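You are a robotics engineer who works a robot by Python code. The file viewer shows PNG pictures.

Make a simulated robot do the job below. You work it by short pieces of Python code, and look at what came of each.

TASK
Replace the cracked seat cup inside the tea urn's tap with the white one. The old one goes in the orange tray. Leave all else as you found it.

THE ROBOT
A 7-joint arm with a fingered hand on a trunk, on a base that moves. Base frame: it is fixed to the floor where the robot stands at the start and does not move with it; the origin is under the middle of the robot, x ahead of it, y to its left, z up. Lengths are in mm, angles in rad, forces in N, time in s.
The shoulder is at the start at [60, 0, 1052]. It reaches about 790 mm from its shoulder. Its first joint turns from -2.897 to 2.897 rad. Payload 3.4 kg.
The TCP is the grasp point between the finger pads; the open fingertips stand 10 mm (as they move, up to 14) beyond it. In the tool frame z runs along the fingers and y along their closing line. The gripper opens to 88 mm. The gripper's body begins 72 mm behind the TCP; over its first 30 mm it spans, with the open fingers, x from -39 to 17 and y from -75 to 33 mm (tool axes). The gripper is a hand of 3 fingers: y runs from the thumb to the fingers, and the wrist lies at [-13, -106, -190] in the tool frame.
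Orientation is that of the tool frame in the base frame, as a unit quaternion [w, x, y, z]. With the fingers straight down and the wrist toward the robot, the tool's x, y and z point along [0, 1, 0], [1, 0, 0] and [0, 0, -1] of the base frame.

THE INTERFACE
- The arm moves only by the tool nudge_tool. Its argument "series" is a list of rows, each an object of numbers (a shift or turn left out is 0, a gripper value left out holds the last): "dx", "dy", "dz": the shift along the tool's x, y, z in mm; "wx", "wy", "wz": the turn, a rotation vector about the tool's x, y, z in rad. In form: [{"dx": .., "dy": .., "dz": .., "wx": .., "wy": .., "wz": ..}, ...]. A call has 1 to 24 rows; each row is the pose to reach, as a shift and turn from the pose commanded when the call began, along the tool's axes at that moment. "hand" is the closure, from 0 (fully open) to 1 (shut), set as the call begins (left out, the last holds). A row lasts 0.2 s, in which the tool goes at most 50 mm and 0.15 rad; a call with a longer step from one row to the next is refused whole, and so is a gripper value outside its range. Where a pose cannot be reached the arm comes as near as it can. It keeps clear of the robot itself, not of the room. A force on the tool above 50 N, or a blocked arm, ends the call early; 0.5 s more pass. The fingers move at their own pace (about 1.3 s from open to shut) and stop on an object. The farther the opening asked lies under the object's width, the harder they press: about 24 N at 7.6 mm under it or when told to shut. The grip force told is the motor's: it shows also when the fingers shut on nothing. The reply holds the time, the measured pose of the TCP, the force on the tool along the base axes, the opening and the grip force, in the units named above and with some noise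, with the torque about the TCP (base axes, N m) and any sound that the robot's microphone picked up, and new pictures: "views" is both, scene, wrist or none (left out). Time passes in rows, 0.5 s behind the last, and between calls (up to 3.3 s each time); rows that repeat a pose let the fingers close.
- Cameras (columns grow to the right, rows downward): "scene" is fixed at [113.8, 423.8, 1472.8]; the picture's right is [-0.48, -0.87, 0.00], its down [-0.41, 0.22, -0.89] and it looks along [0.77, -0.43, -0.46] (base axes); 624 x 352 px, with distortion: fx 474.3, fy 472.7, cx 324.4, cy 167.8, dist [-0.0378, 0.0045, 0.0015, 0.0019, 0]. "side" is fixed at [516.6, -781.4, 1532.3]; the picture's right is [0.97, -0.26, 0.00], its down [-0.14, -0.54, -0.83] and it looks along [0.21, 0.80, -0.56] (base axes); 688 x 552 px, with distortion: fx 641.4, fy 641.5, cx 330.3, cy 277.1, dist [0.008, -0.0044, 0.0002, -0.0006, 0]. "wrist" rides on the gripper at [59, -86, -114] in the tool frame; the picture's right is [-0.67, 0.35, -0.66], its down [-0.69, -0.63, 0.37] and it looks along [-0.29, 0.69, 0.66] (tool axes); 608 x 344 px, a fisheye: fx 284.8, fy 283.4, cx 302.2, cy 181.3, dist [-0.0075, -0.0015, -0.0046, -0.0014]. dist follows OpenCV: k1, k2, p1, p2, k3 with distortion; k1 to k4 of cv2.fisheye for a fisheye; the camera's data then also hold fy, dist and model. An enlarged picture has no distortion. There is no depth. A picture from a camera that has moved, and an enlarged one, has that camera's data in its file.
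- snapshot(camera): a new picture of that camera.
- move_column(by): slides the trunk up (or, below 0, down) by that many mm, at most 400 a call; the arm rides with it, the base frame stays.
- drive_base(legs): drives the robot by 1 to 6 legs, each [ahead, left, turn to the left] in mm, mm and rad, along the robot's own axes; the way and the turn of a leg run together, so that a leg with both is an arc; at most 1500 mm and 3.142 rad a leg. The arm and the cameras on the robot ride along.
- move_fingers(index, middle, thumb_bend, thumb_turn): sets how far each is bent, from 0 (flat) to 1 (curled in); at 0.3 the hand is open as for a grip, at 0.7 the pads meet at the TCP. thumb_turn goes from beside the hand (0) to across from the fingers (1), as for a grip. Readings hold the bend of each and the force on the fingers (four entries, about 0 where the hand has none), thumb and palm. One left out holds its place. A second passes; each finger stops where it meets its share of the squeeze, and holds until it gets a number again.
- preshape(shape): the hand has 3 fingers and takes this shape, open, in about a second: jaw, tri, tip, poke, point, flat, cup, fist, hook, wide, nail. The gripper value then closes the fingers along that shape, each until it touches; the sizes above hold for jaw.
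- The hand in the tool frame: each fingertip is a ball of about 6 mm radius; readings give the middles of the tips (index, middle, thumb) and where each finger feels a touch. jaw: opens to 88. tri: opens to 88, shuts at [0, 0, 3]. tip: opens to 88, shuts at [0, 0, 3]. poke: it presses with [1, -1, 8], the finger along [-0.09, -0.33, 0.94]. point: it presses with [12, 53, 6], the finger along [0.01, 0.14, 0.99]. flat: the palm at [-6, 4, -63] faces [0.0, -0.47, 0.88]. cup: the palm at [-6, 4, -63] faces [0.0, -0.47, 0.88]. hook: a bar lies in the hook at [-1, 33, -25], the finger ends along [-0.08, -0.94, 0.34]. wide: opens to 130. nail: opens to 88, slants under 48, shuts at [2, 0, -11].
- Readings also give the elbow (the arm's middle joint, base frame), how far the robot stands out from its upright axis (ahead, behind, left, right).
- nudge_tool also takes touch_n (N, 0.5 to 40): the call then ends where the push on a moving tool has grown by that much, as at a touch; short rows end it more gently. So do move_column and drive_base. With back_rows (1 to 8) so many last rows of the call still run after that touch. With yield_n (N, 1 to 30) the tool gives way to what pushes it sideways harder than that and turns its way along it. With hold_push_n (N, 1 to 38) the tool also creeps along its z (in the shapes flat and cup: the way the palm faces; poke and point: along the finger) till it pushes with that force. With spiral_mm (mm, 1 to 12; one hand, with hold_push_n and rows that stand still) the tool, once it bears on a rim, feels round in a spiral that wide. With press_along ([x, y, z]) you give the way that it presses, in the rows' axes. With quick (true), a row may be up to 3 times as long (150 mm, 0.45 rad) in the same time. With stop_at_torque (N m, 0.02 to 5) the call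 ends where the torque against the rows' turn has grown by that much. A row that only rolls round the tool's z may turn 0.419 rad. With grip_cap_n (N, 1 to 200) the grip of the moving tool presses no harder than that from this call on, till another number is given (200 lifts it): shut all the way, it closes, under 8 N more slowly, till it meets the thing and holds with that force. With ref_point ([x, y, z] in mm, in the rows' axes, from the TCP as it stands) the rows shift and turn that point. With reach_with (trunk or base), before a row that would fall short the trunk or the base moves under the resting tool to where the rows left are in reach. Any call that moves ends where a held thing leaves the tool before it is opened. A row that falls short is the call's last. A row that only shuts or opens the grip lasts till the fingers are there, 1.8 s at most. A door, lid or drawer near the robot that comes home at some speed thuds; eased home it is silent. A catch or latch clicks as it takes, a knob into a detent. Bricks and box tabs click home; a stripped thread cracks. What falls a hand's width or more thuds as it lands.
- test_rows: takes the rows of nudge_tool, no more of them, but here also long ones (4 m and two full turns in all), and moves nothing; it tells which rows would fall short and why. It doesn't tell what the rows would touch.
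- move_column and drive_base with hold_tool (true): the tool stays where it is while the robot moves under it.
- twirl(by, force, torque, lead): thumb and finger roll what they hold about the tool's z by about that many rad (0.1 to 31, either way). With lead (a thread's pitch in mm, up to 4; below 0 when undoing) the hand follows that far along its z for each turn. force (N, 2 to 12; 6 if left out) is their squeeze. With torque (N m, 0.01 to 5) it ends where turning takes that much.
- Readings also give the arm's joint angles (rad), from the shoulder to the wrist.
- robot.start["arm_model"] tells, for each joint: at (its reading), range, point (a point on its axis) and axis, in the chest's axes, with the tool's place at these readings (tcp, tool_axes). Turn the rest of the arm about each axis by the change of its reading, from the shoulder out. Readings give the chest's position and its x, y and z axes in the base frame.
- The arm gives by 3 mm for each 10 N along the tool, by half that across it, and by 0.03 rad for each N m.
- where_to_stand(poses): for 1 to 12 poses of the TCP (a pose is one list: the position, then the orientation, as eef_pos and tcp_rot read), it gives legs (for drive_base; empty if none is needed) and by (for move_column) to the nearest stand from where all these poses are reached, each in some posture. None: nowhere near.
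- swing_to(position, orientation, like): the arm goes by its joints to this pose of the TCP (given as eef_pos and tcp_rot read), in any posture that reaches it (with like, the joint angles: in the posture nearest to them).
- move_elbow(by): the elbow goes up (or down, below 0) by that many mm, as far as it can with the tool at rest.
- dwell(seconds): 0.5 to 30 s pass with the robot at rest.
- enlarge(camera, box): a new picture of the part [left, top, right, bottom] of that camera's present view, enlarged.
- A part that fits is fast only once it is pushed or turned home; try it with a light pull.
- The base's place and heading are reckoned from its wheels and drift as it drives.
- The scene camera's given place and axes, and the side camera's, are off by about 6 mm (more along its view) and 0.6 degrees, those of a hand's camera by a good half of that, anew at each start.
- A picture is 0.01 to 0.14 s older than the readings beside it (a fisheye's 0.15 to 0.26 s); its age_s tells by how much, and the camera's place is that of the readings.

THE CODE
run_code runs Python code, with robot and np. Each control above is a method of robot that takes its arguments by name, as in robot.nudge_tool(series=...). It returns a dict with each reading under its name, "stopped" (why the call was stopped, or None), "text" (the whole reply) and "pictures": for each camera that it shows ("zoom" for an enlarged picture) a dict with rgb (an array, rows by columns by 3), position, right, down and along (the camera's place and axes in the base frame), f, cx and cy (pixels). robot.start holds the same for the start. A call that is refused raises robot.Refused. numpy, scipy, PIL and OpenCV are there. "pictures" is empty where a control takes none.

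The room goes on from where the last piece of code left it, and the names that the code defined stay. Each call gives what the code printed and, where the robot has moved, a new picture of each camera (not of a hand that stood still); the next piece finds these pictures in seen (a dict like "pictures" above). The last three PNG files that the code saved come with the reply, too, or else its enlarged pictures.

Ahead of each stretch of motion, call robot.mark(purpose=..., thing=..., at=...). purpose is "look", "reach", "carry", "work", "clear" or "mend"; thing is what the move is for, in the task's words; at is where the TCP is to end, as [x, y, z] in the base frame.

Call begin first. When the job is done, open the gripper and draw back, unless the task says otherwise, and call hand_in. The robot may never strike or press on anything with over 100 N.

Request:
begin()

```text
The code runs in /workdir/runs/start0.
time: 0.0
eef_pos: [426.7, 36.1, 1088.7]
tcp_rot: [0.0, 0.708, 0.706, -0.001]
contact_force: [-0.1, 0.5, -0.5]
wrist_torque: [0.02, -0.03, 0.02]
grip_width: 87.4
gripper_force: 0.1
shape: jaw
bend: [0.3, 0.3, 0.3, 0.97]
finger forces: [0.0, 0.0, 0.0, 0.0, 0.0, 0.1]
fingertips: [[4.9, 49.6, 1.9], [-8.9, 50.7, 2.8], [-0.7, -49.7, 1.0]]
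joint angles: [-0.127, -0.318, -0.035, 2.1, -0.099, 0.717, 0.143]
elbow: [12.3, -8.0, 1310.7]
trunk travel left (down, up): [-525.0, 65.0]
robot x, y, heading: [-0.2, 1.5, 0.003]
stands out: [490.0, 245.0, 240.0, 237.0]
chest position: [0.0, 0.6, 1050.8]
chest axes: [[1.0, 0.0, 0.0006], [0.0, 1.0, -0.0006], [-0.0006, 0.0006, 1.0]]
at 0 s; pictures: scene, wrist, side
```

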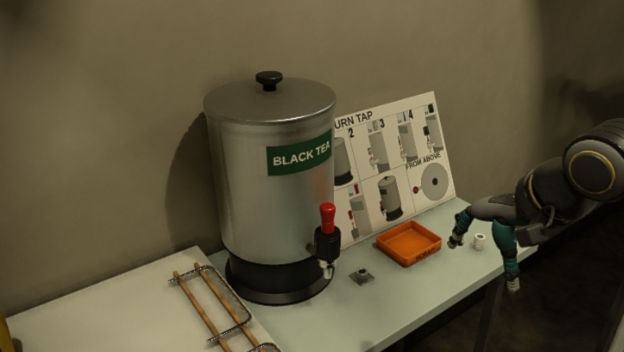

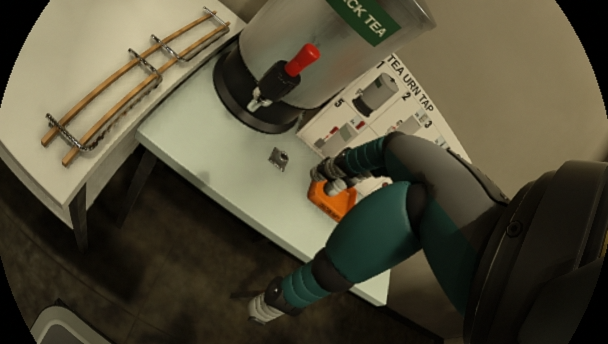

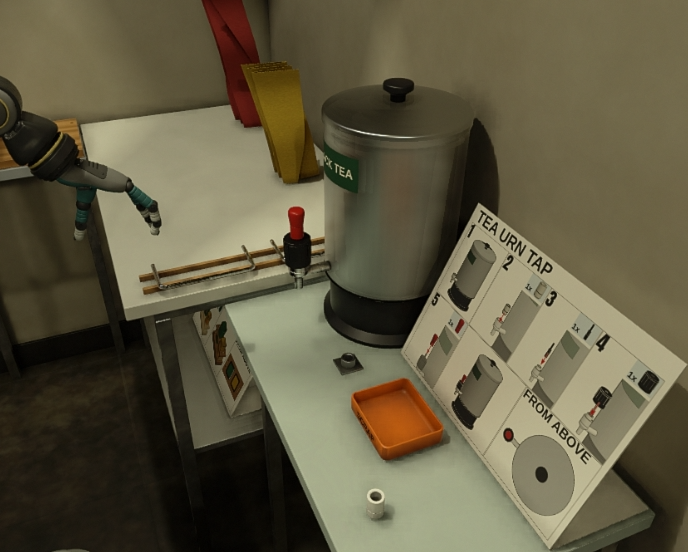

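```python
from PIL import Image
import json
def save(p,name):
    Image.fromarray(p['rgb']).save(name)
print(robot.start.keys())
print(robot.start['arm_model'])
r=robot.enlarge(camera='side',box=[400,190,688,550]); save(r['pictures']['zoom'],'z1.png'); print(r['text'])
r=robot.enlarge(camera='side',box=[250,190,350,300]); save(r['pictures']['zoom'],'z2.png')
r=robot.enlarge(camera='scene',box=[290,190,390,290]); save(r['pictures']['zoom'],'z3.png')
print({k:(v if k!='rgb' else v.shape) for k,v in r['pictures']['zoom'].items()})
```

```text
dict_keys(['stopped', 'text', 'time', 'eef_pos', 'tcp_rot', 'contact_force', 'wrist_torque', 'grip_width', 'gripper_force', 'shape', 'bend', 'finger forces', 'fingertips', 'joint angles', 'elbow', 'trunk travel left (down, up)', 'robot x, y, heading', 'stands out', 'chest position', 'chest axes', 'pictures', 'arm_model'])
{'at': [-0.12706, -0.31817, -0.03438, 2.10015, -0.09948, 0.71768, 0.14382], 'range': [[-2.86234, 2.86234], [-1.46608, 2.05949], [-2.56563, 2.56563], [0.03491, 2.56563], [-2.86234, 2.86234], [-2.00713, 2.00713], [-3.00197, 3.00197]], 'point': [[60.6, -0.5, -153.2], [60.7, -0.6, 0.3], [36.5, -3.7, 74.5], [12.4, -8.1, 258.4], [116.4, 1.6, 270.9], [321.9, 21.6, 226.5], [364.0, 21.6, 170.5]], 'axis': [[-0.0006, 0.0006, -1.0], [-0.1267, 0.9919, 0.0006], [-0.3097, -0.0402, 0.95], [-0.0942, 0.9955, 0.0114], [0.973, 0.0945, -0.2105], [-0.1147, 0.9897, -0.0857], [0.6013, 0.0005, -0.799]], 'slides': [False, False, False, False, False, False, False], 'tcp': [427.7, 34.3, 36.6], 'tool_axes': [[-0.0001, 1.0, 0.0005], [1.0, 0.0001, -0.0006], [-0.0006, 0.0005, -1.0]]}
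1.52 times; it has an f, cx and cy of its own
{'position': array([ 113.8,  423.8, 1472.8]), 'right': array([-0.4847, -0.8747,  0.    ]), 'down': array([-0.4057,  0.2248, -0.8859]), 'along': array([ 0.7749, -0.4294, -0.4638]), 'f': 1651.8, 'cx': 257.6, 'cy': -77.6, 'age_s': 0.113, 'rgb': (350, 624, 3)}
at 0 s; pictures: z1.png, z2.png, z3.png
```

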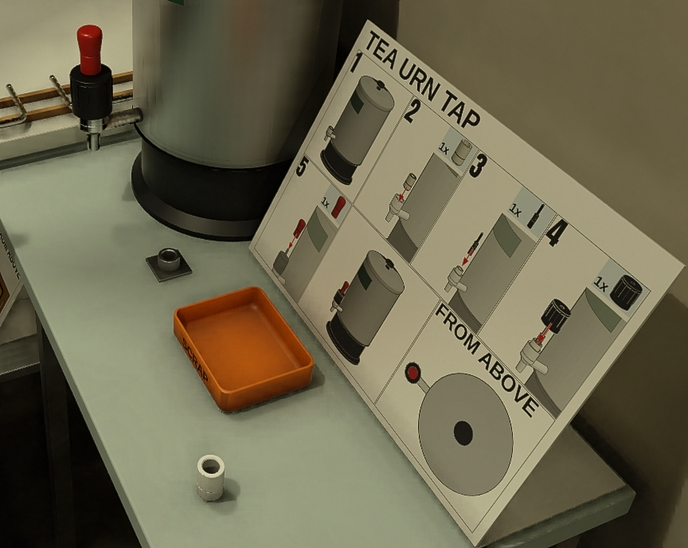

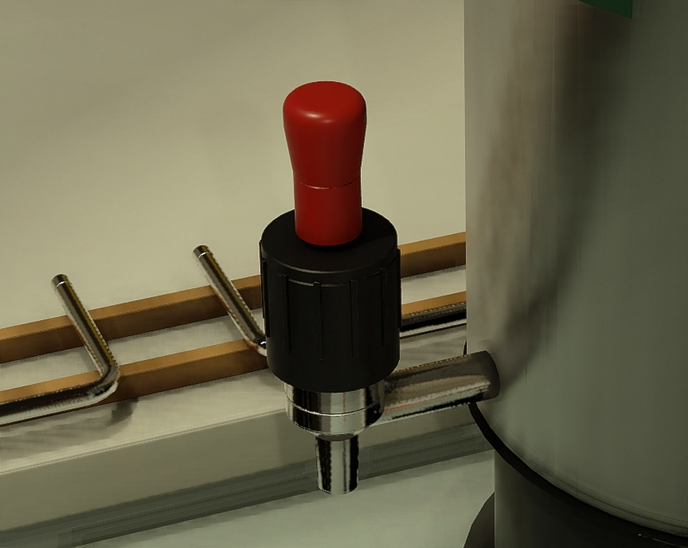

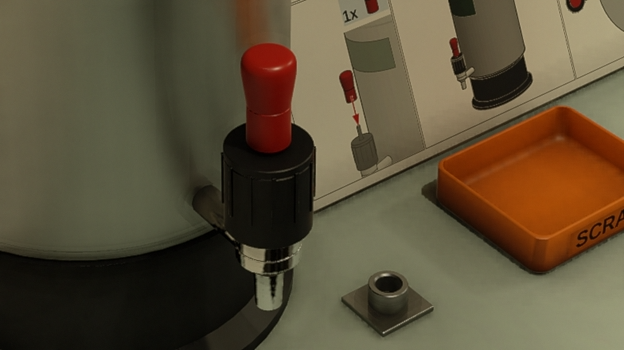

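```python
r=robot.enlarge(camera='side',box=[480,255,560,350]); save(r['pictures']['zoom'],'z1.png')
r=robot.enlarge(camera='side',box=[520,300,610,400]); save(r['pictures']['zoom'],'z2.png')
r=robot.enlarge(camera='side',box=[565,350,675,460]); save(r['pictures']['zoom'],'z3.png')
```

```text
at 0 s; pictures: z1.png, z2.png, z3.png
```

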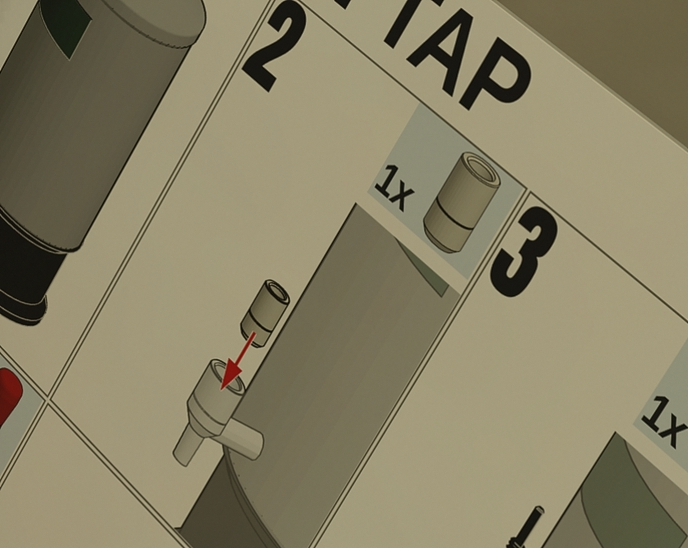

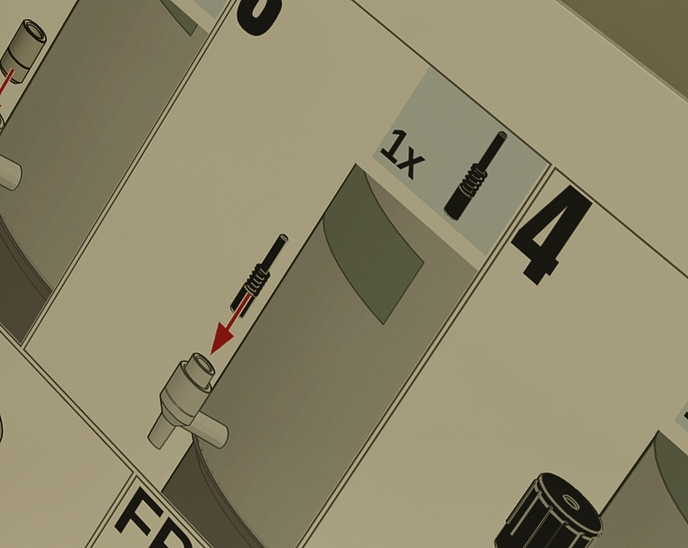

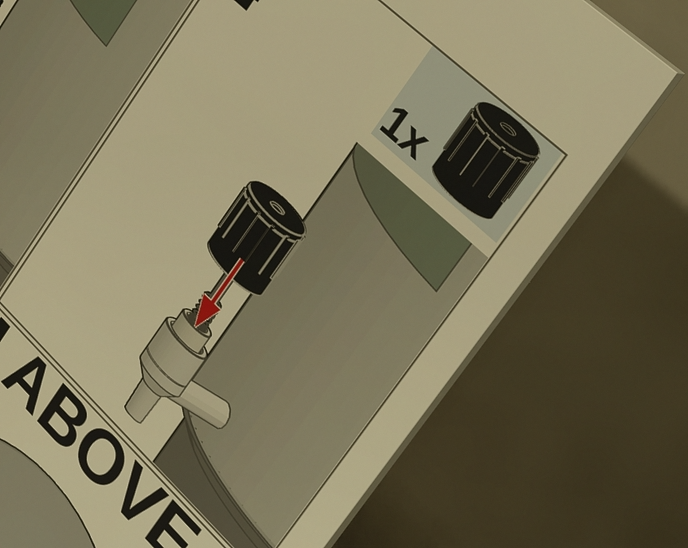

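```python
r=robot.enlarge(camera='side',box=[400,290,490,390]); save(r['pictures']['zoom'],'z1.png')
r=robot.enlarge(camera='side',box=[315,335,385,390]); save(r['pictures']['zoom'],'z2.png')
r=robot.enlarge(camera='side',box=[340,475,410,535]); save(r['pictures']['zoom'],'z3.png')
```

```text
at 0 s; pictures: z1.png, z2.png, z3.png
```

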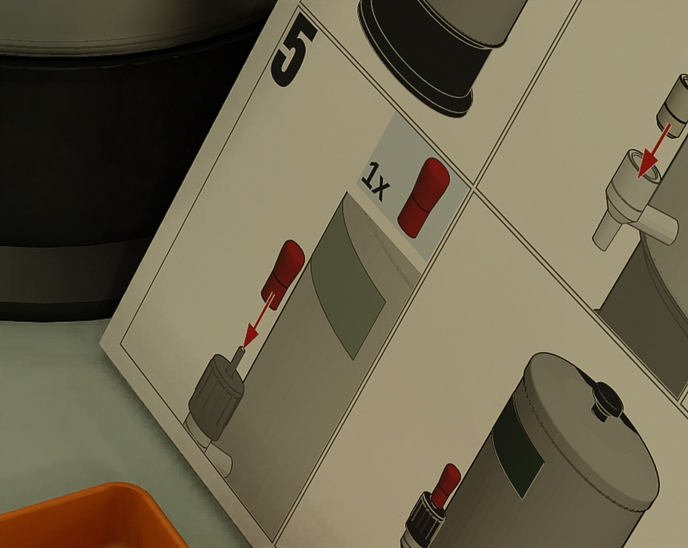

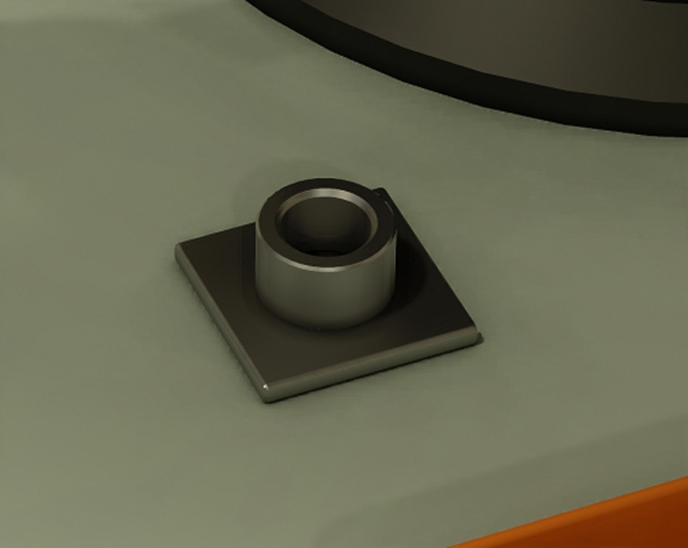

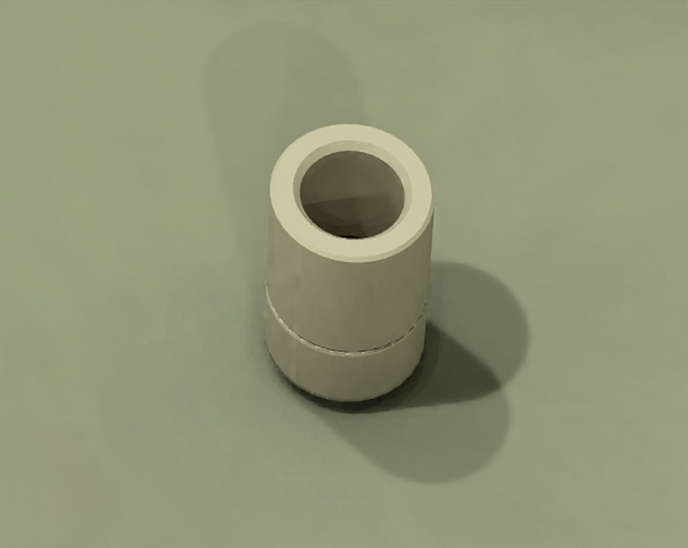

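```python
import cv2
for k,p in robot.start['pictures'].items():
    print(k,{a:(b if a!='rgb' else b.shape) for a,b in p.items()})
Z={}
def zoom(cam,box,name):
    r=robot.enlarge(camera=cam,box=box); p=r['pictures']['zoom']; Z[name]=p; save(p,name+'.png'); return p
zoom('side',[247,198,347,298],'sd_tap')
zoom('scene',[278,195,378,295],'sc_tap')
zoom('scene',[420,210,520,280],'sc_cup')
for n in Z: print(n,{a:(b if a!='rgb' else b.shape) for a,b in Z[n].items()})
```

```text
scene {'position': array([ 113.8,  423.8, 1472.8]), 'right': array([-0.4847, -0.8747,  0.    ]), 'down': array([-0.4057,  0.2248, -0.8859]), 'along': array([ 0.7749, -0.4294, -0.4638]), 'f': 474.3, 'cx': 324.4, 'cy': 167.8, 'fy': 472.7, 'dist': array([-0.0378,  0.0045,  0.0015,  0.0019,  0.    ]), 'model': 'radial', 'age_s': 0.113, 'rgb': (352, 624, 3)}
wrist {'position': array([ 340.9,   94.5, 1200.1]), 'right': array([ 0.3479, -0.6692,  0.6566]), 'down': array([-0.6293, -0.6858, -0.3656]), 'along': array([ 0.6949, -0.286 , -0.6598]), 'f': 284.8, 'cx': 302.2, 'cy': 181.3, 'fy': 283.4, 'dist': array([-0.0075, -0.0015, -0.0046, -0.0014]), 'model': 'fisheye', 'age_s': 0.213, 'rgb': (344, 608, 3)}
side {'position': array([ 516.6, -781.4, 1532.3]), 'right': array([ 0.9665, -0.2568,  0.    ]), 'down': array([-0.1437, -0.5408, -0.8288]), 'along': array([ 0.2128,  0.801 , -0.5596]), 'f': 641.4, 'cx': 330.3, 'cy': 277.1, 'fy': 641.5, 'dist': array([ 0.008 , -0.0044,  0.0002, -0.0006,  0.    ]), 'model': 'radial', 'age_s': 0.103, 'rgb': (552, 688, 3)}
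sd_tap {'position': array([ 516.6, -781.4, 1532.3]), 'right': array([ 0.9665, -0.2568,  0.    ]), 'down': array([-0.1437, -0.5408, -0.8288]), 'along': array([ 0.2128,  0.801 , -0.5596]), 'f': 3514.2, 'cx': 526.2, 'cy': 433.2, 'age_s': 0.103, 'rgb': (548, 688, 3)}
sc_tap {'position': array([ 113.8,  423.8, 1472.8]), 'right': array([-0.4847, -0.8747,  0.    ]), 'down': array([-0.4057,  0.2248, -0.8859]), 'along': array([ 0.7749, -0.4294, -0.4638]), 'f': 1650.4, 'cx': 299.7, 'cy': -95.0, 'age_s': 0.113, 'rgb': (350, 624, 3)}
sc_cup {'position': array([ 113.8,  423.8, 1472.8]), 'right': array([-0.4847, -0.8747,  0.    ]), 'down': array([-0.4057,  0.2248, -0.8859]), 'along': array([ 0.7749, -0.4294, -0.4638]), 'f': 2349.6, 'cx': -412.0, 'cy': -210.1, 'age_s': 0.113, 'rgb': (350, 624, 3)}
at 0 s; pictures: sd_tap.png, sc_tap.png, sc_cup.png
```

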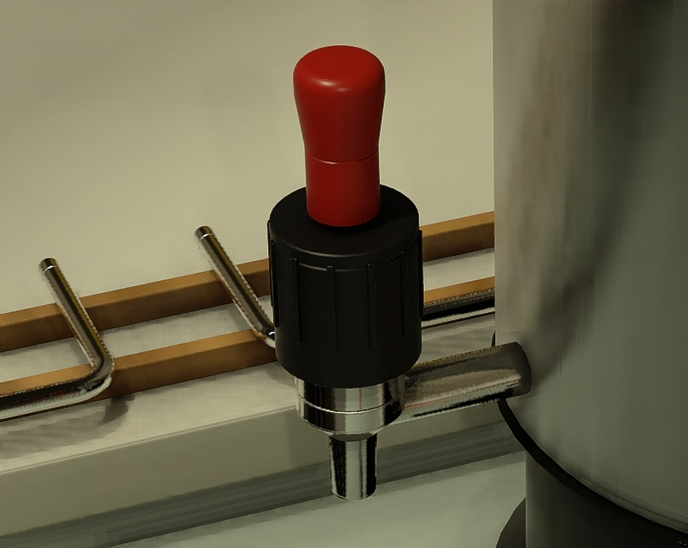

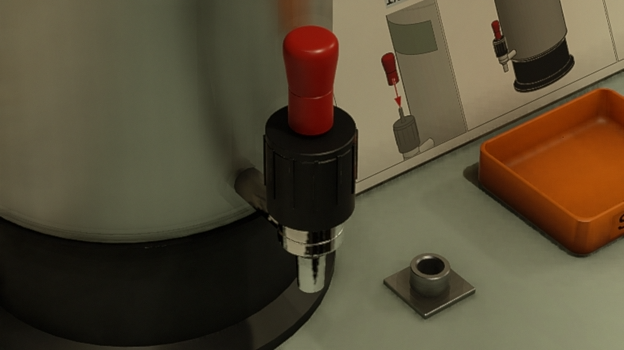

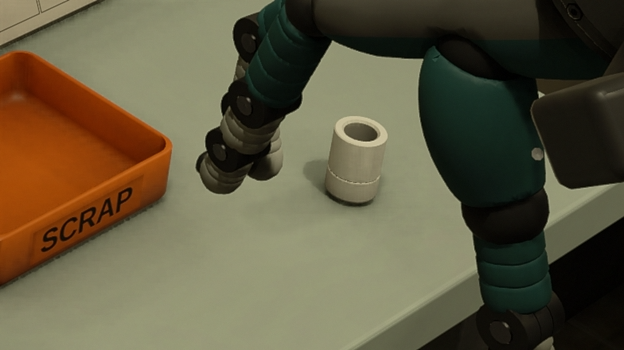

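```python
def ray(p,u,v):
    f=p['f']; fy=p.get('fy',f)
    if 'dist' in p and p.get('model')=='fisheye':
        K=np.array([[f,0,p['cx']],[0,fy,p['cy']],[0,0,1.]])
        xd=(u-p['cx'])/f; yd=(v-p['cy'])/fy; td=np.hypot(xd,yd); k=p['dist']; t=td
        for _ in range(30):
            t=td/(1+k[0]*t**2+k[1]*t**4+k[2]*t**6+k[3]*t**8)
        s=np.sin(t)/max(td,1e-9)
        d=xd*s*p['right']+yd*s*p['down']+np.cos(t)*p['along']
        return np.array(p['position'],float),d/np.linalg.norm(d)
    elif 'dist' in p:
        K=np.array([[f,0,p['cx']],[0,fy,p['cy']],[0,0,1.]])
        x,y=cv2.undistortPoints(np.array([[[u,v]]],float),K,np.array(p['dist']))[0,0]
    else:
        x=(u-p['cx'])/f; y=(v-p['cy'])/fy
    d=x*p['right']+y*p['down']+p['along']
    return np.array(p['position'],float),d/np.linalg.norm(d)
def proj(p,X):
    X=np.atleast_2d(np.array(X,float))-p['position']
    c=np.stack([X@p['right'],X@p['down'],X@p['along']],1)
    f=p['f']; fy=p.get('fy',f)
    if p.get('model')=='fisheye':
        r=np.hypot(c[:,0],c[:,1]); t=np.arctan2(r,c[:,2]); k=p['dist']
        td=t*(1+k[0]*t**2+k[1]*t**4+k[2]*t**6+k[3]*t**8)
        x=c[:,0]/r*td; y=c[:,1]/r*td
    else:
        x=c[:,0]/c[:,2]; y=c[:,1]/c[:,2]
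        if 'dist' in p:
            k1,k2,p1,p2,k3=p['dist']; r2=x*x+y*y; s=1+k1*r2+k2*r2**2+k3*r2**3
            x,y=x*s+2*p1*x*y+p2*(r2+2*x*x), y*s+p1*(r2+2*y*y)+2*p2*x*y
    return np.squeeze(np.stack([f*x+p['cx'],fy*y+p['cy']],1))
def tri(*rays):
    A=np.zeros((3,3));b=np.zeros(3)
    for o,d in rays:
        M=np.eye(3)-np.outer(d,d);A+=M;b+=M@o
    X=np.linalg.solve(A,b)
    return X,[float(np.linalg.norm((np.eye(3)-np.outer(d,d))@(X-o))) for o,d in rays]
def onz(r,z):
    o,d=r; return o+d*(z-o[2])/d[2]
np.set_printoptions(precision=2,suppress=True,linewidth=160)
zoom('side',[315,335,385,390],'sd_stand'); zoom('side',[340,475,410,535],'sd_cup')
print('handle top',tri(ray(Z['sd_tap'],339,65),ray(Z['sc_tap'],311,39)))
print('bonnet top',tri(ray(Z['sd_tap'],343.5,218),ray(Z['sc_tap'],311,127)))
print('spout',tri(ray(Z['sd_tap'],354,489),ray(Z['sc_tap'],312,286)))
print('stand top',tri(ray(Z['sd_stand'],326,222),ray(Z['sc_tap'],430,265)))
print('cup top',tri(ray(Z['sd_cup'],351,193),ray(Z['sc_cup'],361,131)))
print('stand corner',tri(ray(Z['sd_stand'],266,387),ray(Z['sc_tap'],475,289)))
print('stand corner2',tri(ray(Z['sd_stand'],177,245),ray(Z['sc_tap'],425,314)))
S=robot.start['pictures']
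zoom('side',[340,370,455,465],'sd_tray'); zoom('scene',[365,210,455,275],'sc_tray')
```

```text
handle top (array([ 693.53,   97.38, 1054.18]), [1.560642431943958, 1.5606424319437846])
bonnet top (array([ 693.32,   97.31, 1003.46]), [1.487579097270229, 1.4875790972701937])
spout (array([692.95,  97.37, 905.02]), [2.5411025216436376, 2.5411025216434937])
stand top (array([749.25, -15.24, 831.25]), [1.9385606710915906, 1.9385606710915886])
cup top (array([ 702.76, -297.46,  849.04]), [2.35666434221963, 2.3566643422197204])
stand corner (array([732.67, -36.63, 816.81]), [2.25995193610293, 2.259951936103046])
stand corner2 (array([727.99,   1.33, 817.02]), [1.810060142418723, 1.8100601424188694])
at 0 s; pictures: sd_cup.png, sd_tray.png, sc_tray.png
```

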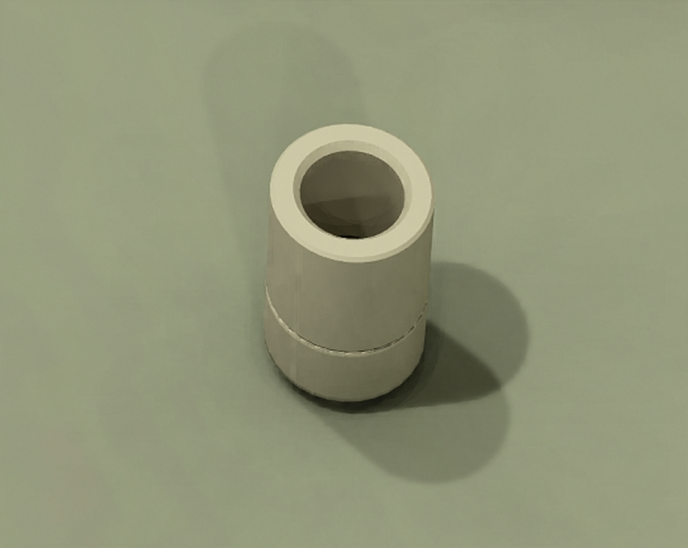

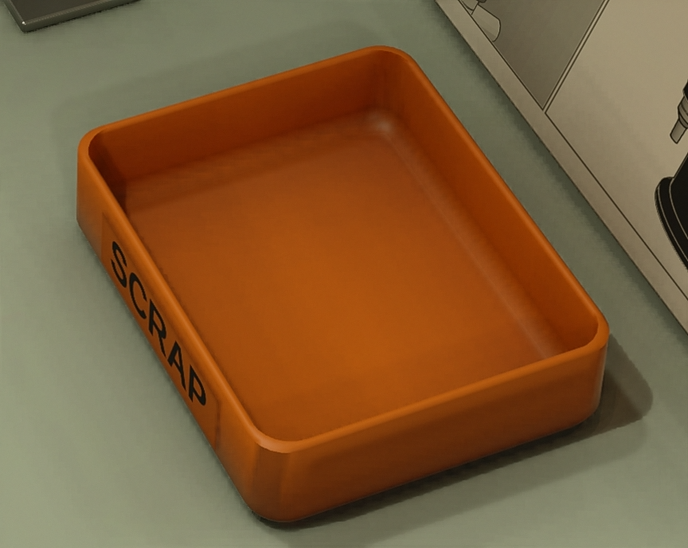

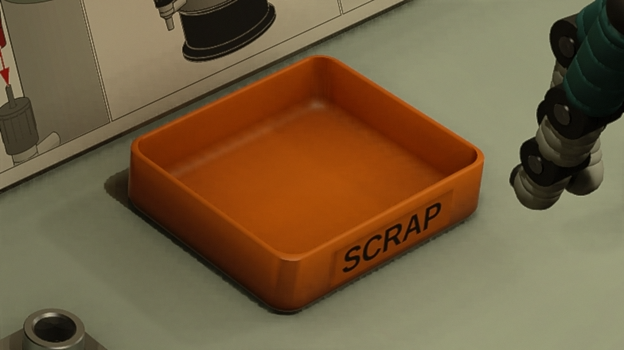

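```python
from scipy.spatial.transform import Rotation as Rot
def Rq(q): return Rot.from_quat([q[1],q[2],q[3],q[0]]).as_matrix()
def qR(R):
    x,y,z,w=Rot.from_matrix(R).as_quat(); return [w,x,y,z]
print('knob',tri(ray(S['side'],398,83),ray(S['scene'],269,75)))
for a,b in [((85,137),(290,258)),((395,49),(134,143)),((606,340),(321,57)),((268,447),(482,155))]:
    print('tray',tri(ray(Z['sd_tray'],*a),ray(Z['sc_tray'],*b)))
print('card TR',tri(ray(S['side'],687,364),ray(S['scene'],433,91)))
print('card BR',tri(ray(S['side'],550,549),ray(S['scene'],456,197)))
print('card BL',onz(ray(S['side'],402,353),813))
print('table corners',onz(ray(S['side'],226,305),813),onz(ray(S['side'],654,513),813),onz(ray(S['side'],333,551),813),onz(ray(S['scene'],365,351),813),onz(ray(S['scene'],520,262),813))
for px in [(323,112),(473,112),(398,140)]: print('lid',onz(ray(S['side'],*px),1200))
R0=Rq(robot.start['tcp_rot']); P0=np.array(robot.start['eef_pos'])
tips=P0+np.array(robot.start['fingertips'])@R0.T
print(tips)
zoom('side',[55,175,175,255],'sd_f'); zoom('scene',[430,205,540,305],'sc_f')
from PIL import ImageDraw
def marks(p,X,name,scale=1,col='cyan'):
    im=Image.fromarray(p['rgb']); 
    if scale!=1: im=im.resize((im.width*scale,im.height*scale),Image.LANCZOS)
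    d=ImageDraw.Draw(im)
    for u,v in np.atleast_2d(proj(p,X)):
        u=(u+.5)*scale-.5;v=(v+.5)*scale-.5
        d.line([u-4,v,u+4,v],fill=col); d.line([u,v-4,u,v+4],fill=col)
    im.save(name)
marks(Z['sd_f'],tips,'z1.png');marks(Z['sc_f'],tips,'z2.png')
marks(S['wrist'],np.vstack([tips,[[693.5,97.4,1054],[693.3,97.3,1003],[693,97.4,905],[749.3,-15.2,831]]]),'z3.png',2)
```

```text
knob (array([ 860.99,  119.58, 1235.53]), [0.16280793438627353, 0.16280793438611454])
tray (array([ 727.87, -110.63,  843.34]), [2.6509159573497354, 2.650915957349933])
tray (array([818.67, -99.96, 843.93]), [1.6474146470905213, 1.6474146470906212])
tray (array([ 832.84, -209.73,  842.86]), [1.6441982807096434, 1.6441982807096625])
tray (array([ 741.13, -221.36,  844.18]), [1.5905369927365425, 1.5905369927368749])
card TR (array([1004.85, -390.06, 1083.02]), [0.15439382601692775, 0.15439382601682822])
card BR (array([ 890.64, -404.69,  821.37]), [2.7365488128126434, 2.736548812812838])
card BL [848.93  -6.68 813.  ]
table corners [576.35 207.93 813.  ] [1055.51 -387.35  813.  ] [ 639.28 -332.8   813.  ] [583.52  83.56 813.  ] [ 621.11 -344.86  813.  ]
lid [ 745.71  123.32 1200.  ]
lid [ 962.46   65.71 1200.  ]
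lid [ 816.78   -8.69 1200.  ]
[[ 476.31   40.86 1086.72]
 [ 477.37   27.05 1085.84]
 [ 377.     35.54 1087.77]]
at 0 s; pictures: z1.png, z2.png, z3.png
```

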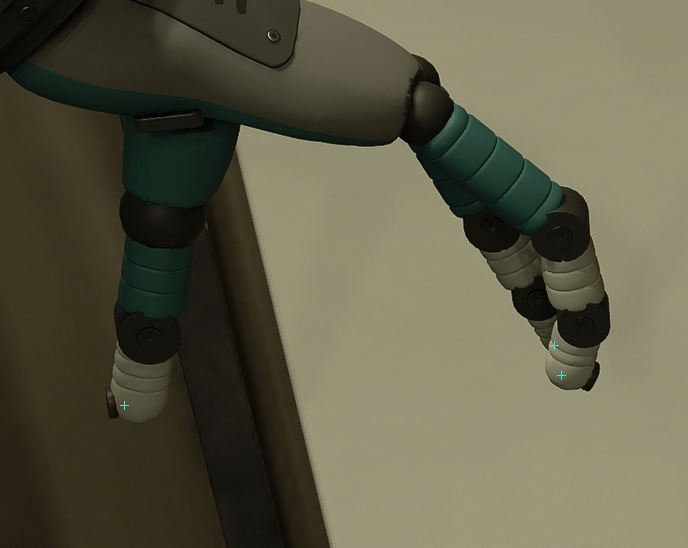

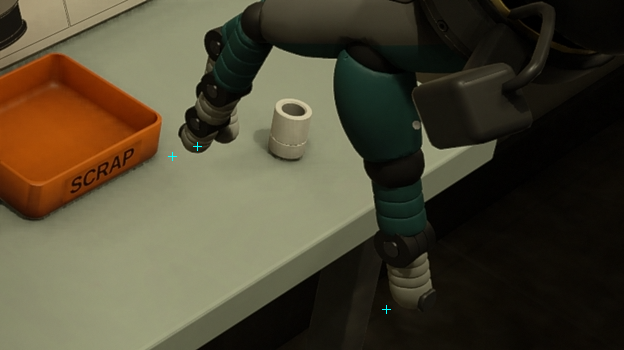

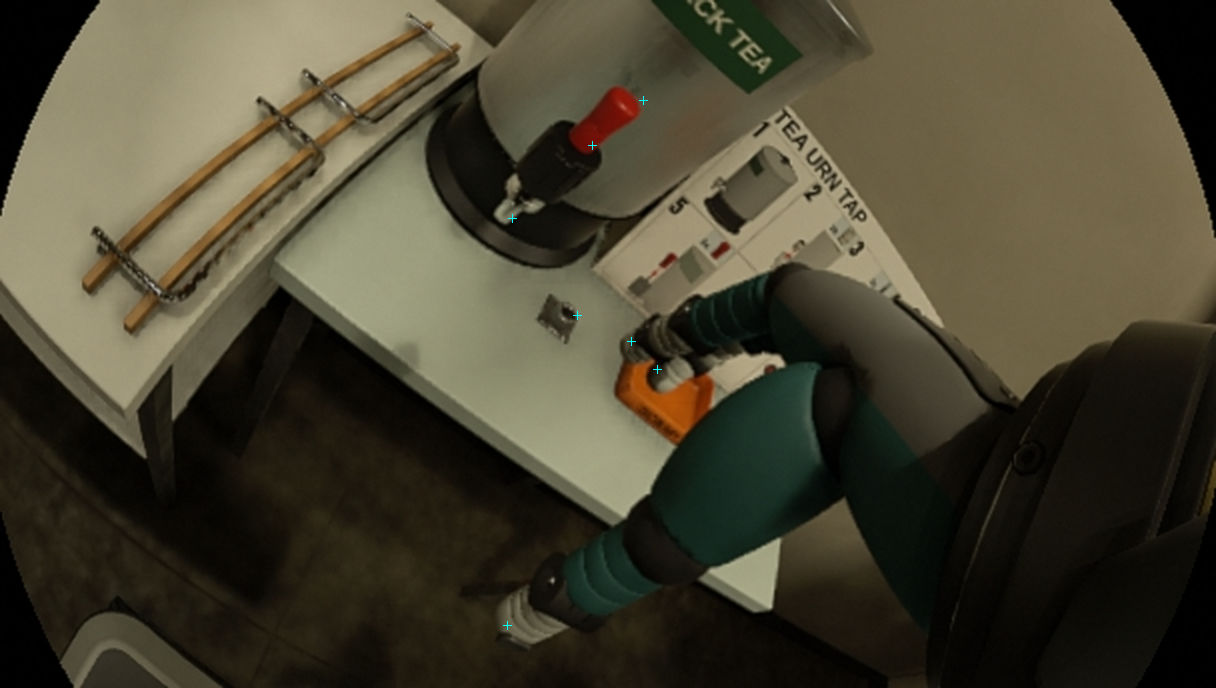

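```python
from scipy.optimize import least_squares
AM=robot.start['arm_model']
q0=np.array(AM['at']); JP=np.array(AM['point']); JA=np.array(AM['axis']); JA/=np.linalg.norm(JA,axis=1)[:,None]; JR=np.array(AM['range'])
def fk(q):
    R=np.eye(3); t=np.zeros(3); pts=[]
    for i in range(7):
        pts.append(R@JP[i]+t)
        Ri=Rot.from_rotvec(JA[i]*(q[i]-q0[i])).as_matrix()
        t=R@(JP[i]-Ri@JP[i])+t; R=R@Ri
    return R@np.array(AM['tcp'])+t, R@np.array(AM['tool_axes']).T, np.array(pts)
def Rdown(psi):
    c,s=np.cos(np.radians(psi)),np.sin(np.radians(psi))
    return np.array([[-s,c,0],[c,s,0],[0,0,-1.]]).T
def ik(P,R,chest,qi=q0):
    def f(q):
        p,r,_=fk(q)
        return np.r_[(p+chest-P),200*Rot.from_matrix(r@R.T).as_rotvec(),0.5*(q-qi)]
    s=least_squares(f,qi,bounds=(JR[:,0]+.02,JR[:,1]-.02))
    return s.x,np.linalg.norm(s.fun[:6])
poses={'tapHi':([690,88,1130],40),'tapLo':([690,88,965],40),'stand':([745,-25,870],30),'tray':([775,-165,850],0),'cup':([700,-305,838],0),'park':([655,-100,850],20),'park2':([650,-20,850],30)}
for ch in [(0,0,1051),(130,-60,1051),(160,-80,1051),(190,-80,1051)]:
    print(ch)
    for n,(P,ps) in poses.items():
        q,e=ik(np.array(P,float),Rdown(ps),np.array(ch,float)); print('  ',n,q,round(e,1))
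r=robot.where_to_stand(poses=[list(P)+qR(Rdown(ps)) for P,ps in poses.values()]); print(r['text'])
print('white table corner',tri(ray(S['side'],126,310),ray(S['wrist'],62,205)))
print('white table leg foot',onz(ray(S['wrist'],82,250),0))
print('green table corner',tri(ray(S['side'],226,305),ray(S['wrist'],136,131)), onz(ray(S['wrist'],386,305),813))
print('urn r', [np.linalg.norm(np.cross(ray(S['side'],u,v)[1][:2]/np.linalg.norm(ray(S['side'],u,v)[1][:2]),np.array([861,119.6])-S['side']['position'][:2])) for u,v in [(324,200),(325,255),(321,112),(474,114),(468,160)]])
```

```text
(0, 0, 1051)
   tapHi [ 0.02  0.99  0.31  0.24  0.11  1.28 -0.62] 28.8
   tapLo [ 0.08  1.07  0.31  0.6   0.15  0.98 -0.75] 0.0
   stand [ 0.04  1.48 -0.9   0.24 -1.74 -0.99  2.23] 21.2
   tray [ 0.31  1.49  0.27  0.24 -0.07  0.66 -0.34] 43.1
   cup [ 0.43  1.54 -0.9   0.24 -1.77 -0.83  2.34] 33.0
   park [-0.07  1.09 -0.66  1.12 -1.79 -0.84  1.8 ] 0.0
   park2 [-0.19  1.03 -0.61  1.2  -1.81 -0.83  1.72] 0.0
(130, -60, 1051)
   tapHi [-0.01  0.36  0.22  1.22  0.26  1.02 -0.58] 0.0
   tapLo [ 0.19  0.48  0.44  1.62  0.24  0.53 -0.71] 0.0
   stand [ 0.44  0.82  0.53  1.48  0.02  0.4  -0.7 ] 0.0
   tray [ 0.4   0.88  0.24  1.33 -0.02  0.32 -0.29] 0.0
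   cup [ 0.9   0.91  0.49  1.42  0.04  0.35 -0.73] 0.0
   park [ 0.88  0.67  0.76  1.95 -0.21  0.15 -0.51] 0.0
   park2 [ 0.73  0.66  0.77  1.97 -0.24  0.15 -0.49] 0.0
(160, -80, 1051)
   tapHi [-0.08  0.24  0.18  1.37  0.27  0.96 -0.55] 0.0
   tapLo [ 0.15  0.38  0.44  1.75  0.27  0.47 -0.68] 0.0
   stand [ 0.47  0.73  0.59  1.65 -0.03  0.31 -0.61] 0.0
   tray [ 0.41  0.77  0.26  1.54 -0.07  0.22 -0.22] 0.0
   cup [ 1.01  0.82  0.58  1.63 -0.05  0.26 -0.65] 0.0
   park [ 0.93  0.58  0.8   2.1  -0.31  0.08 -0.37] 0.0
   park2 [ 0.73  0.57  0.8   2.11 -0.33  0.07 -0.34] 0.0
(190, -80, 1051)
   tapHi [-0.13  0.12  0.12  1.52  0.31  0.93 -0.56] 0.0
   tapLo [ 0.12  0.27  0.41  1.89  0.39  0.44 -0.76] 0.0
   stand [ 0.57  0.66  0.67  1.81 -0.08  0.24 -0.57] 0.0
   tray [ 0.48  0.68  0.31  1.7  -0.11  0.16 -0.2 ] 0.0
   cup [ 1.14  0.78  0.66  1.76 -0.11  0.21 -0.64] 0.0
   park [ 0.12  0.35 -0.1   2.23  1.6   0.36 -2.05] 0.0
   park2 [-0.05  0.34 -0.06  2.24  1.63  0.33 -2.06] 0.0
legs: [[225.0, -75.0, 0.0]]
by: 0.0
white table corner (array([398.2 , 193.42, 844.99]), [2.188706721762872, 2.1887067217627747])
white table leg foot [458.65 240.07   0.  ]
green table corner (array([573.16, 213.77, 804.97]), [4.7586948340623305, 4.758694834062271]) [ 654.36 -424.89  813.  ]
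urn r [np.float64(112.00702547016229), np.float64(110.85136270098192), np.float64(115.74571966235487), np.float64(116.72172875237288), np.float64(116.64430779944888)]
at 0 s; pictures: scene, wrist, side
```

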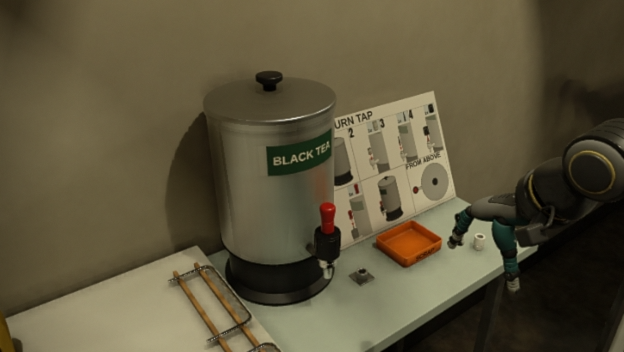

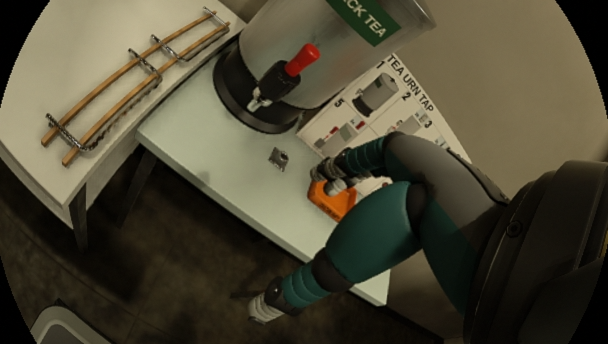

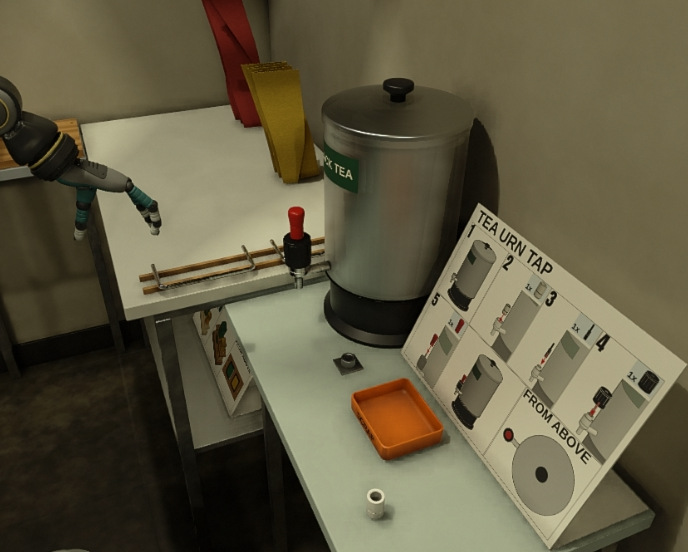

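```python
W0=robot.start['pictures']['wrist']
zoom('wrist',[215,25,345,125],'w0_tap')
robot.mark(purpose='reach',thing="tap's red handle",at=[592,-64,1089])
r=robot.drive_base(legs=[[165,-100,0]]); print(r['text'])
cur=r
```

```text
time: 1.7
eef_pos: [592.9, -62.4, 1087.6]
tcp_rot: [0.001, 0.707, 0.707, -0.001]
contact_force: [-0.5, -0.3, -0.9]
wrist_torque: [0.0, 0.02, -0.03]
grip_width: 87.5
gripper_force: 0.0
shape: jaw
bend: [0.3, 0.3, 0.3, 0.97]
finger forces: [0.1, 0.0, 0.0, 0.0, 0.0, 0.1]
fingertips: [[4.9, 49.6, 1.9], [-8.9, 50.7, 2.8], [-0.7, -49.7, 1.0]]
joint angles: [-0.127, -0.318, -0.033, 2.1, -0.099, 0.717, 0.145]
elbow: [180.4, -105.9, 1308.7]
trunk travel left (down, up): [-525.0, 65.0]
robot x, y, heading: [166.3, -99.6, 0.009]
stands out: [490.0, 260.0, 260.0, 260.0]
chest position: [165.2, -98.4, 1051.6]
chest axes: [[1.0, 0.0014, 0.0011], [-0.0014, 1.0, -0.0009], [-0.0011, 0.0009, 1.0]]
at 2 s; pictures: scene, wrist, side, w0_tap.png
```

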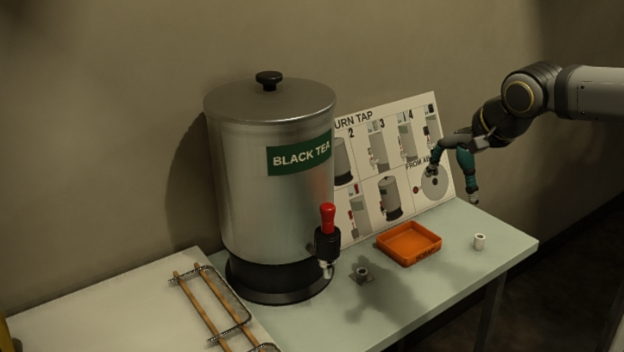

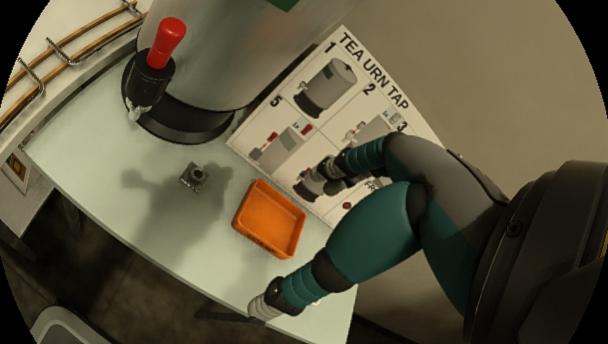

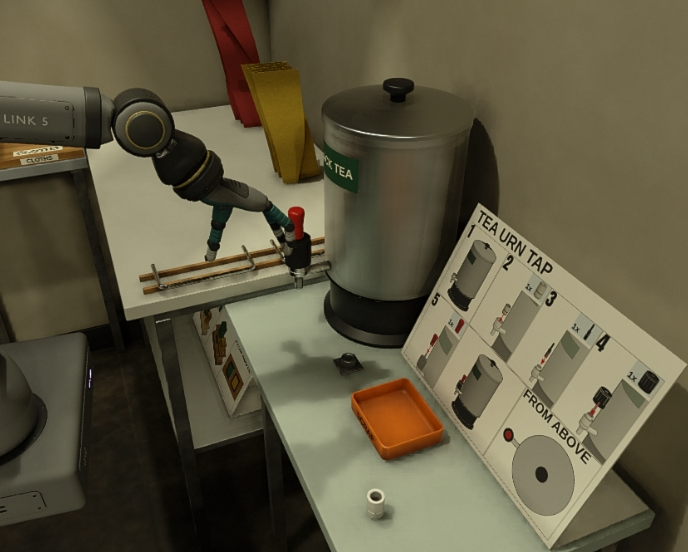

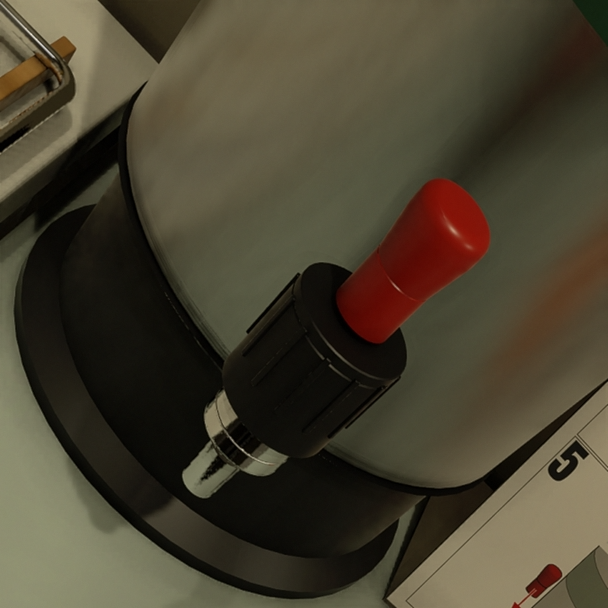

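```python
def tipsW(r):
    return np.array(r['eef_pos'])+np.array(r['fingertips'])@Rq(r['tcp_rot']).T
ST={}
ST[0]=robot.start; ST[1]=cur
zoom('side',[195,195,315,285],'sd_f1'); zoom('scene',[410,150,500,215],'sc_f1')
zoom('wrist',[100,10,220,130],'w1_tap'); zoom('wrist',[160,145,230,215],'w1_stand')
marks(Z['sd_f1'],tipsW(cur),'z1.png',2);marks(Z['sc_f1'],tipsW(cur),'z2.png',2); save(Z['w1_tap'],'z3.png')
print(proj(Z['sd_f1'],tipsW(cur)),proj(Z['sc_f1'],tipsW(cur)))
print(Z['sc_f1']['position'],Z['sd_f1']['position'])
```

```text
[[499.61 317.33]
 [516.27 350.14]
 [ 71.97 385.29]] [[136.98 160.92]
 [168.72 151.54]
 [378.03 302.03]]
[ 113.8  423.8 1472.8] [ 516.6 -781.4 1532.3]
at 2 s; pictures: z1.png, z2.png, z3.png
```

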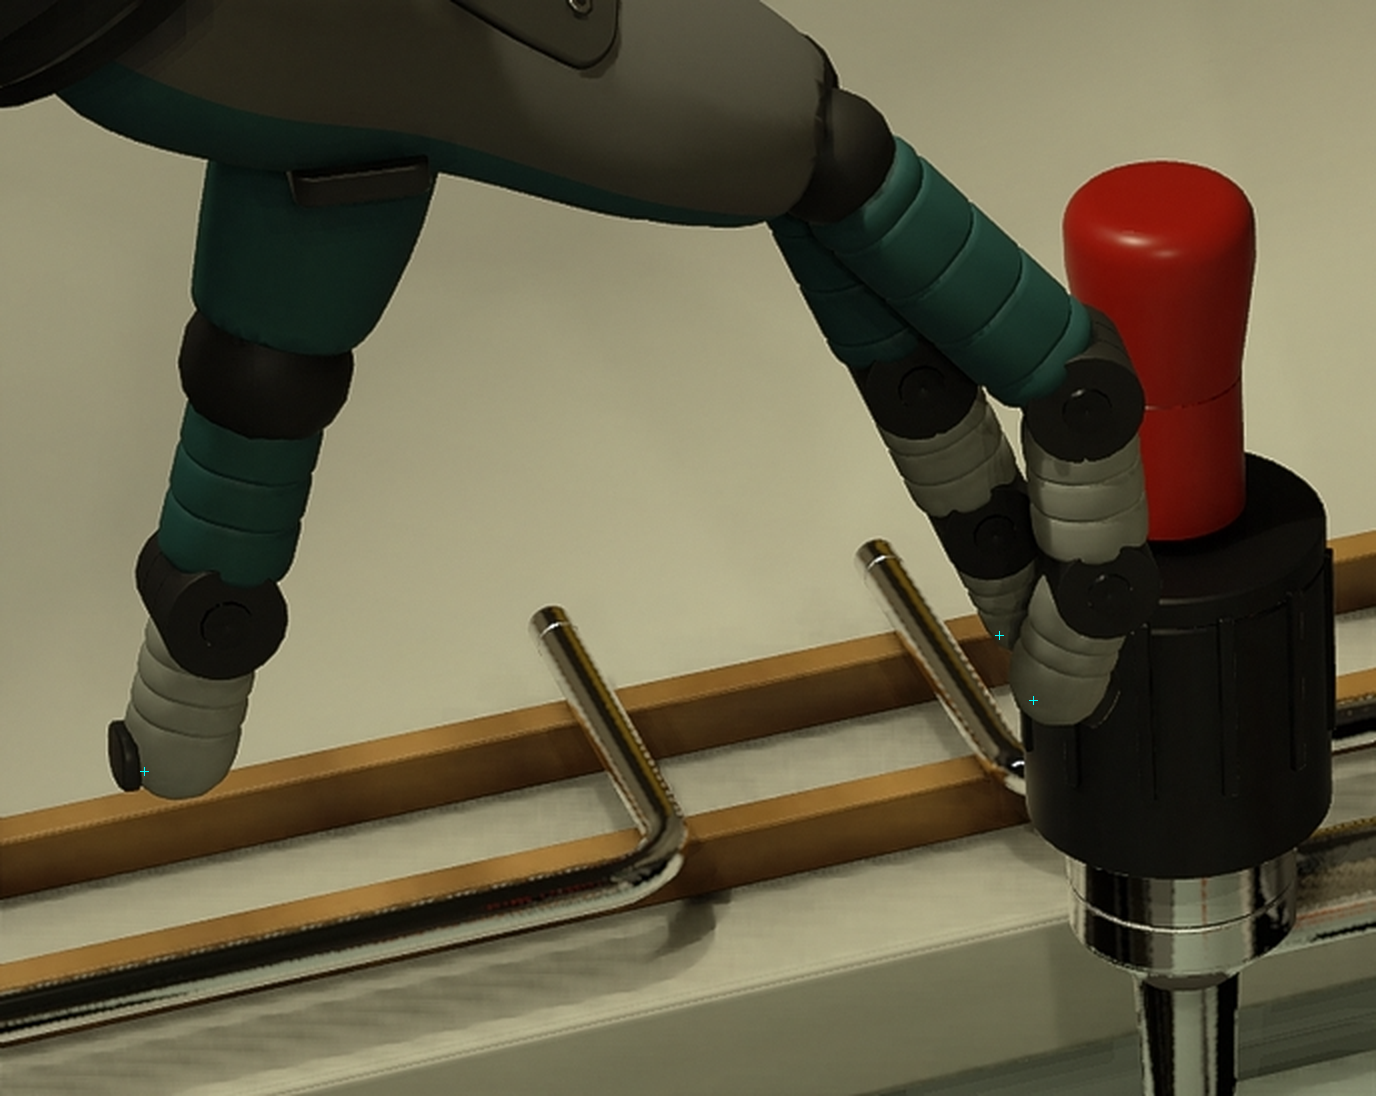

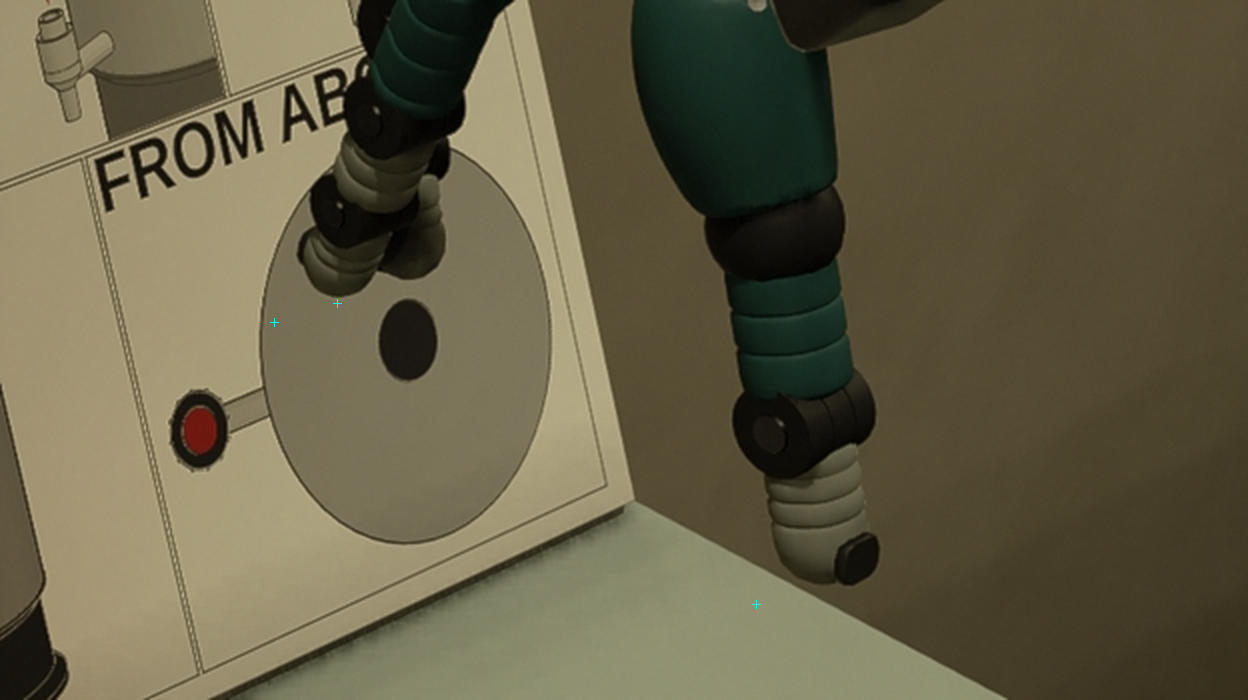

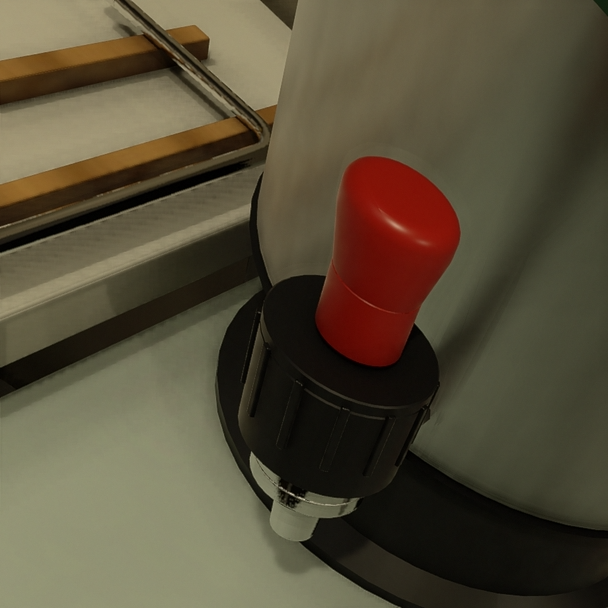

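```python
zoom('wrist',[235,270,305,340],'w1_th'); zoom('wrist',[300,140,370,210],'w1_fi')
marks(Z['w1_th'],tipsW(cur),'z1.png');marks(Z['w1_fi'],tipsW(cur),'z2.png'); save(Z['w1_stand'],'z3.png')
print({a:(b if a!='rgb' else b.shape) for a,b in Z['w1_th'].items()})
```

```text
{'position': array([ 507.7,   -4.6, 1201.5]), 'right': array([ 0.35, -0.67,  0.66]), 'down': array([-0.63, -0.69, -0.36]), 'along': array([ 0.7 , -0.29, -0.66]), 'f': 1901.1, 'cx': 551.1, 'cy': -616.2, 'age_s': 0.221, 'rgb': (608, 608, 3)}
at 2 s; pictures: z1.png, z2.png, z3.png
```

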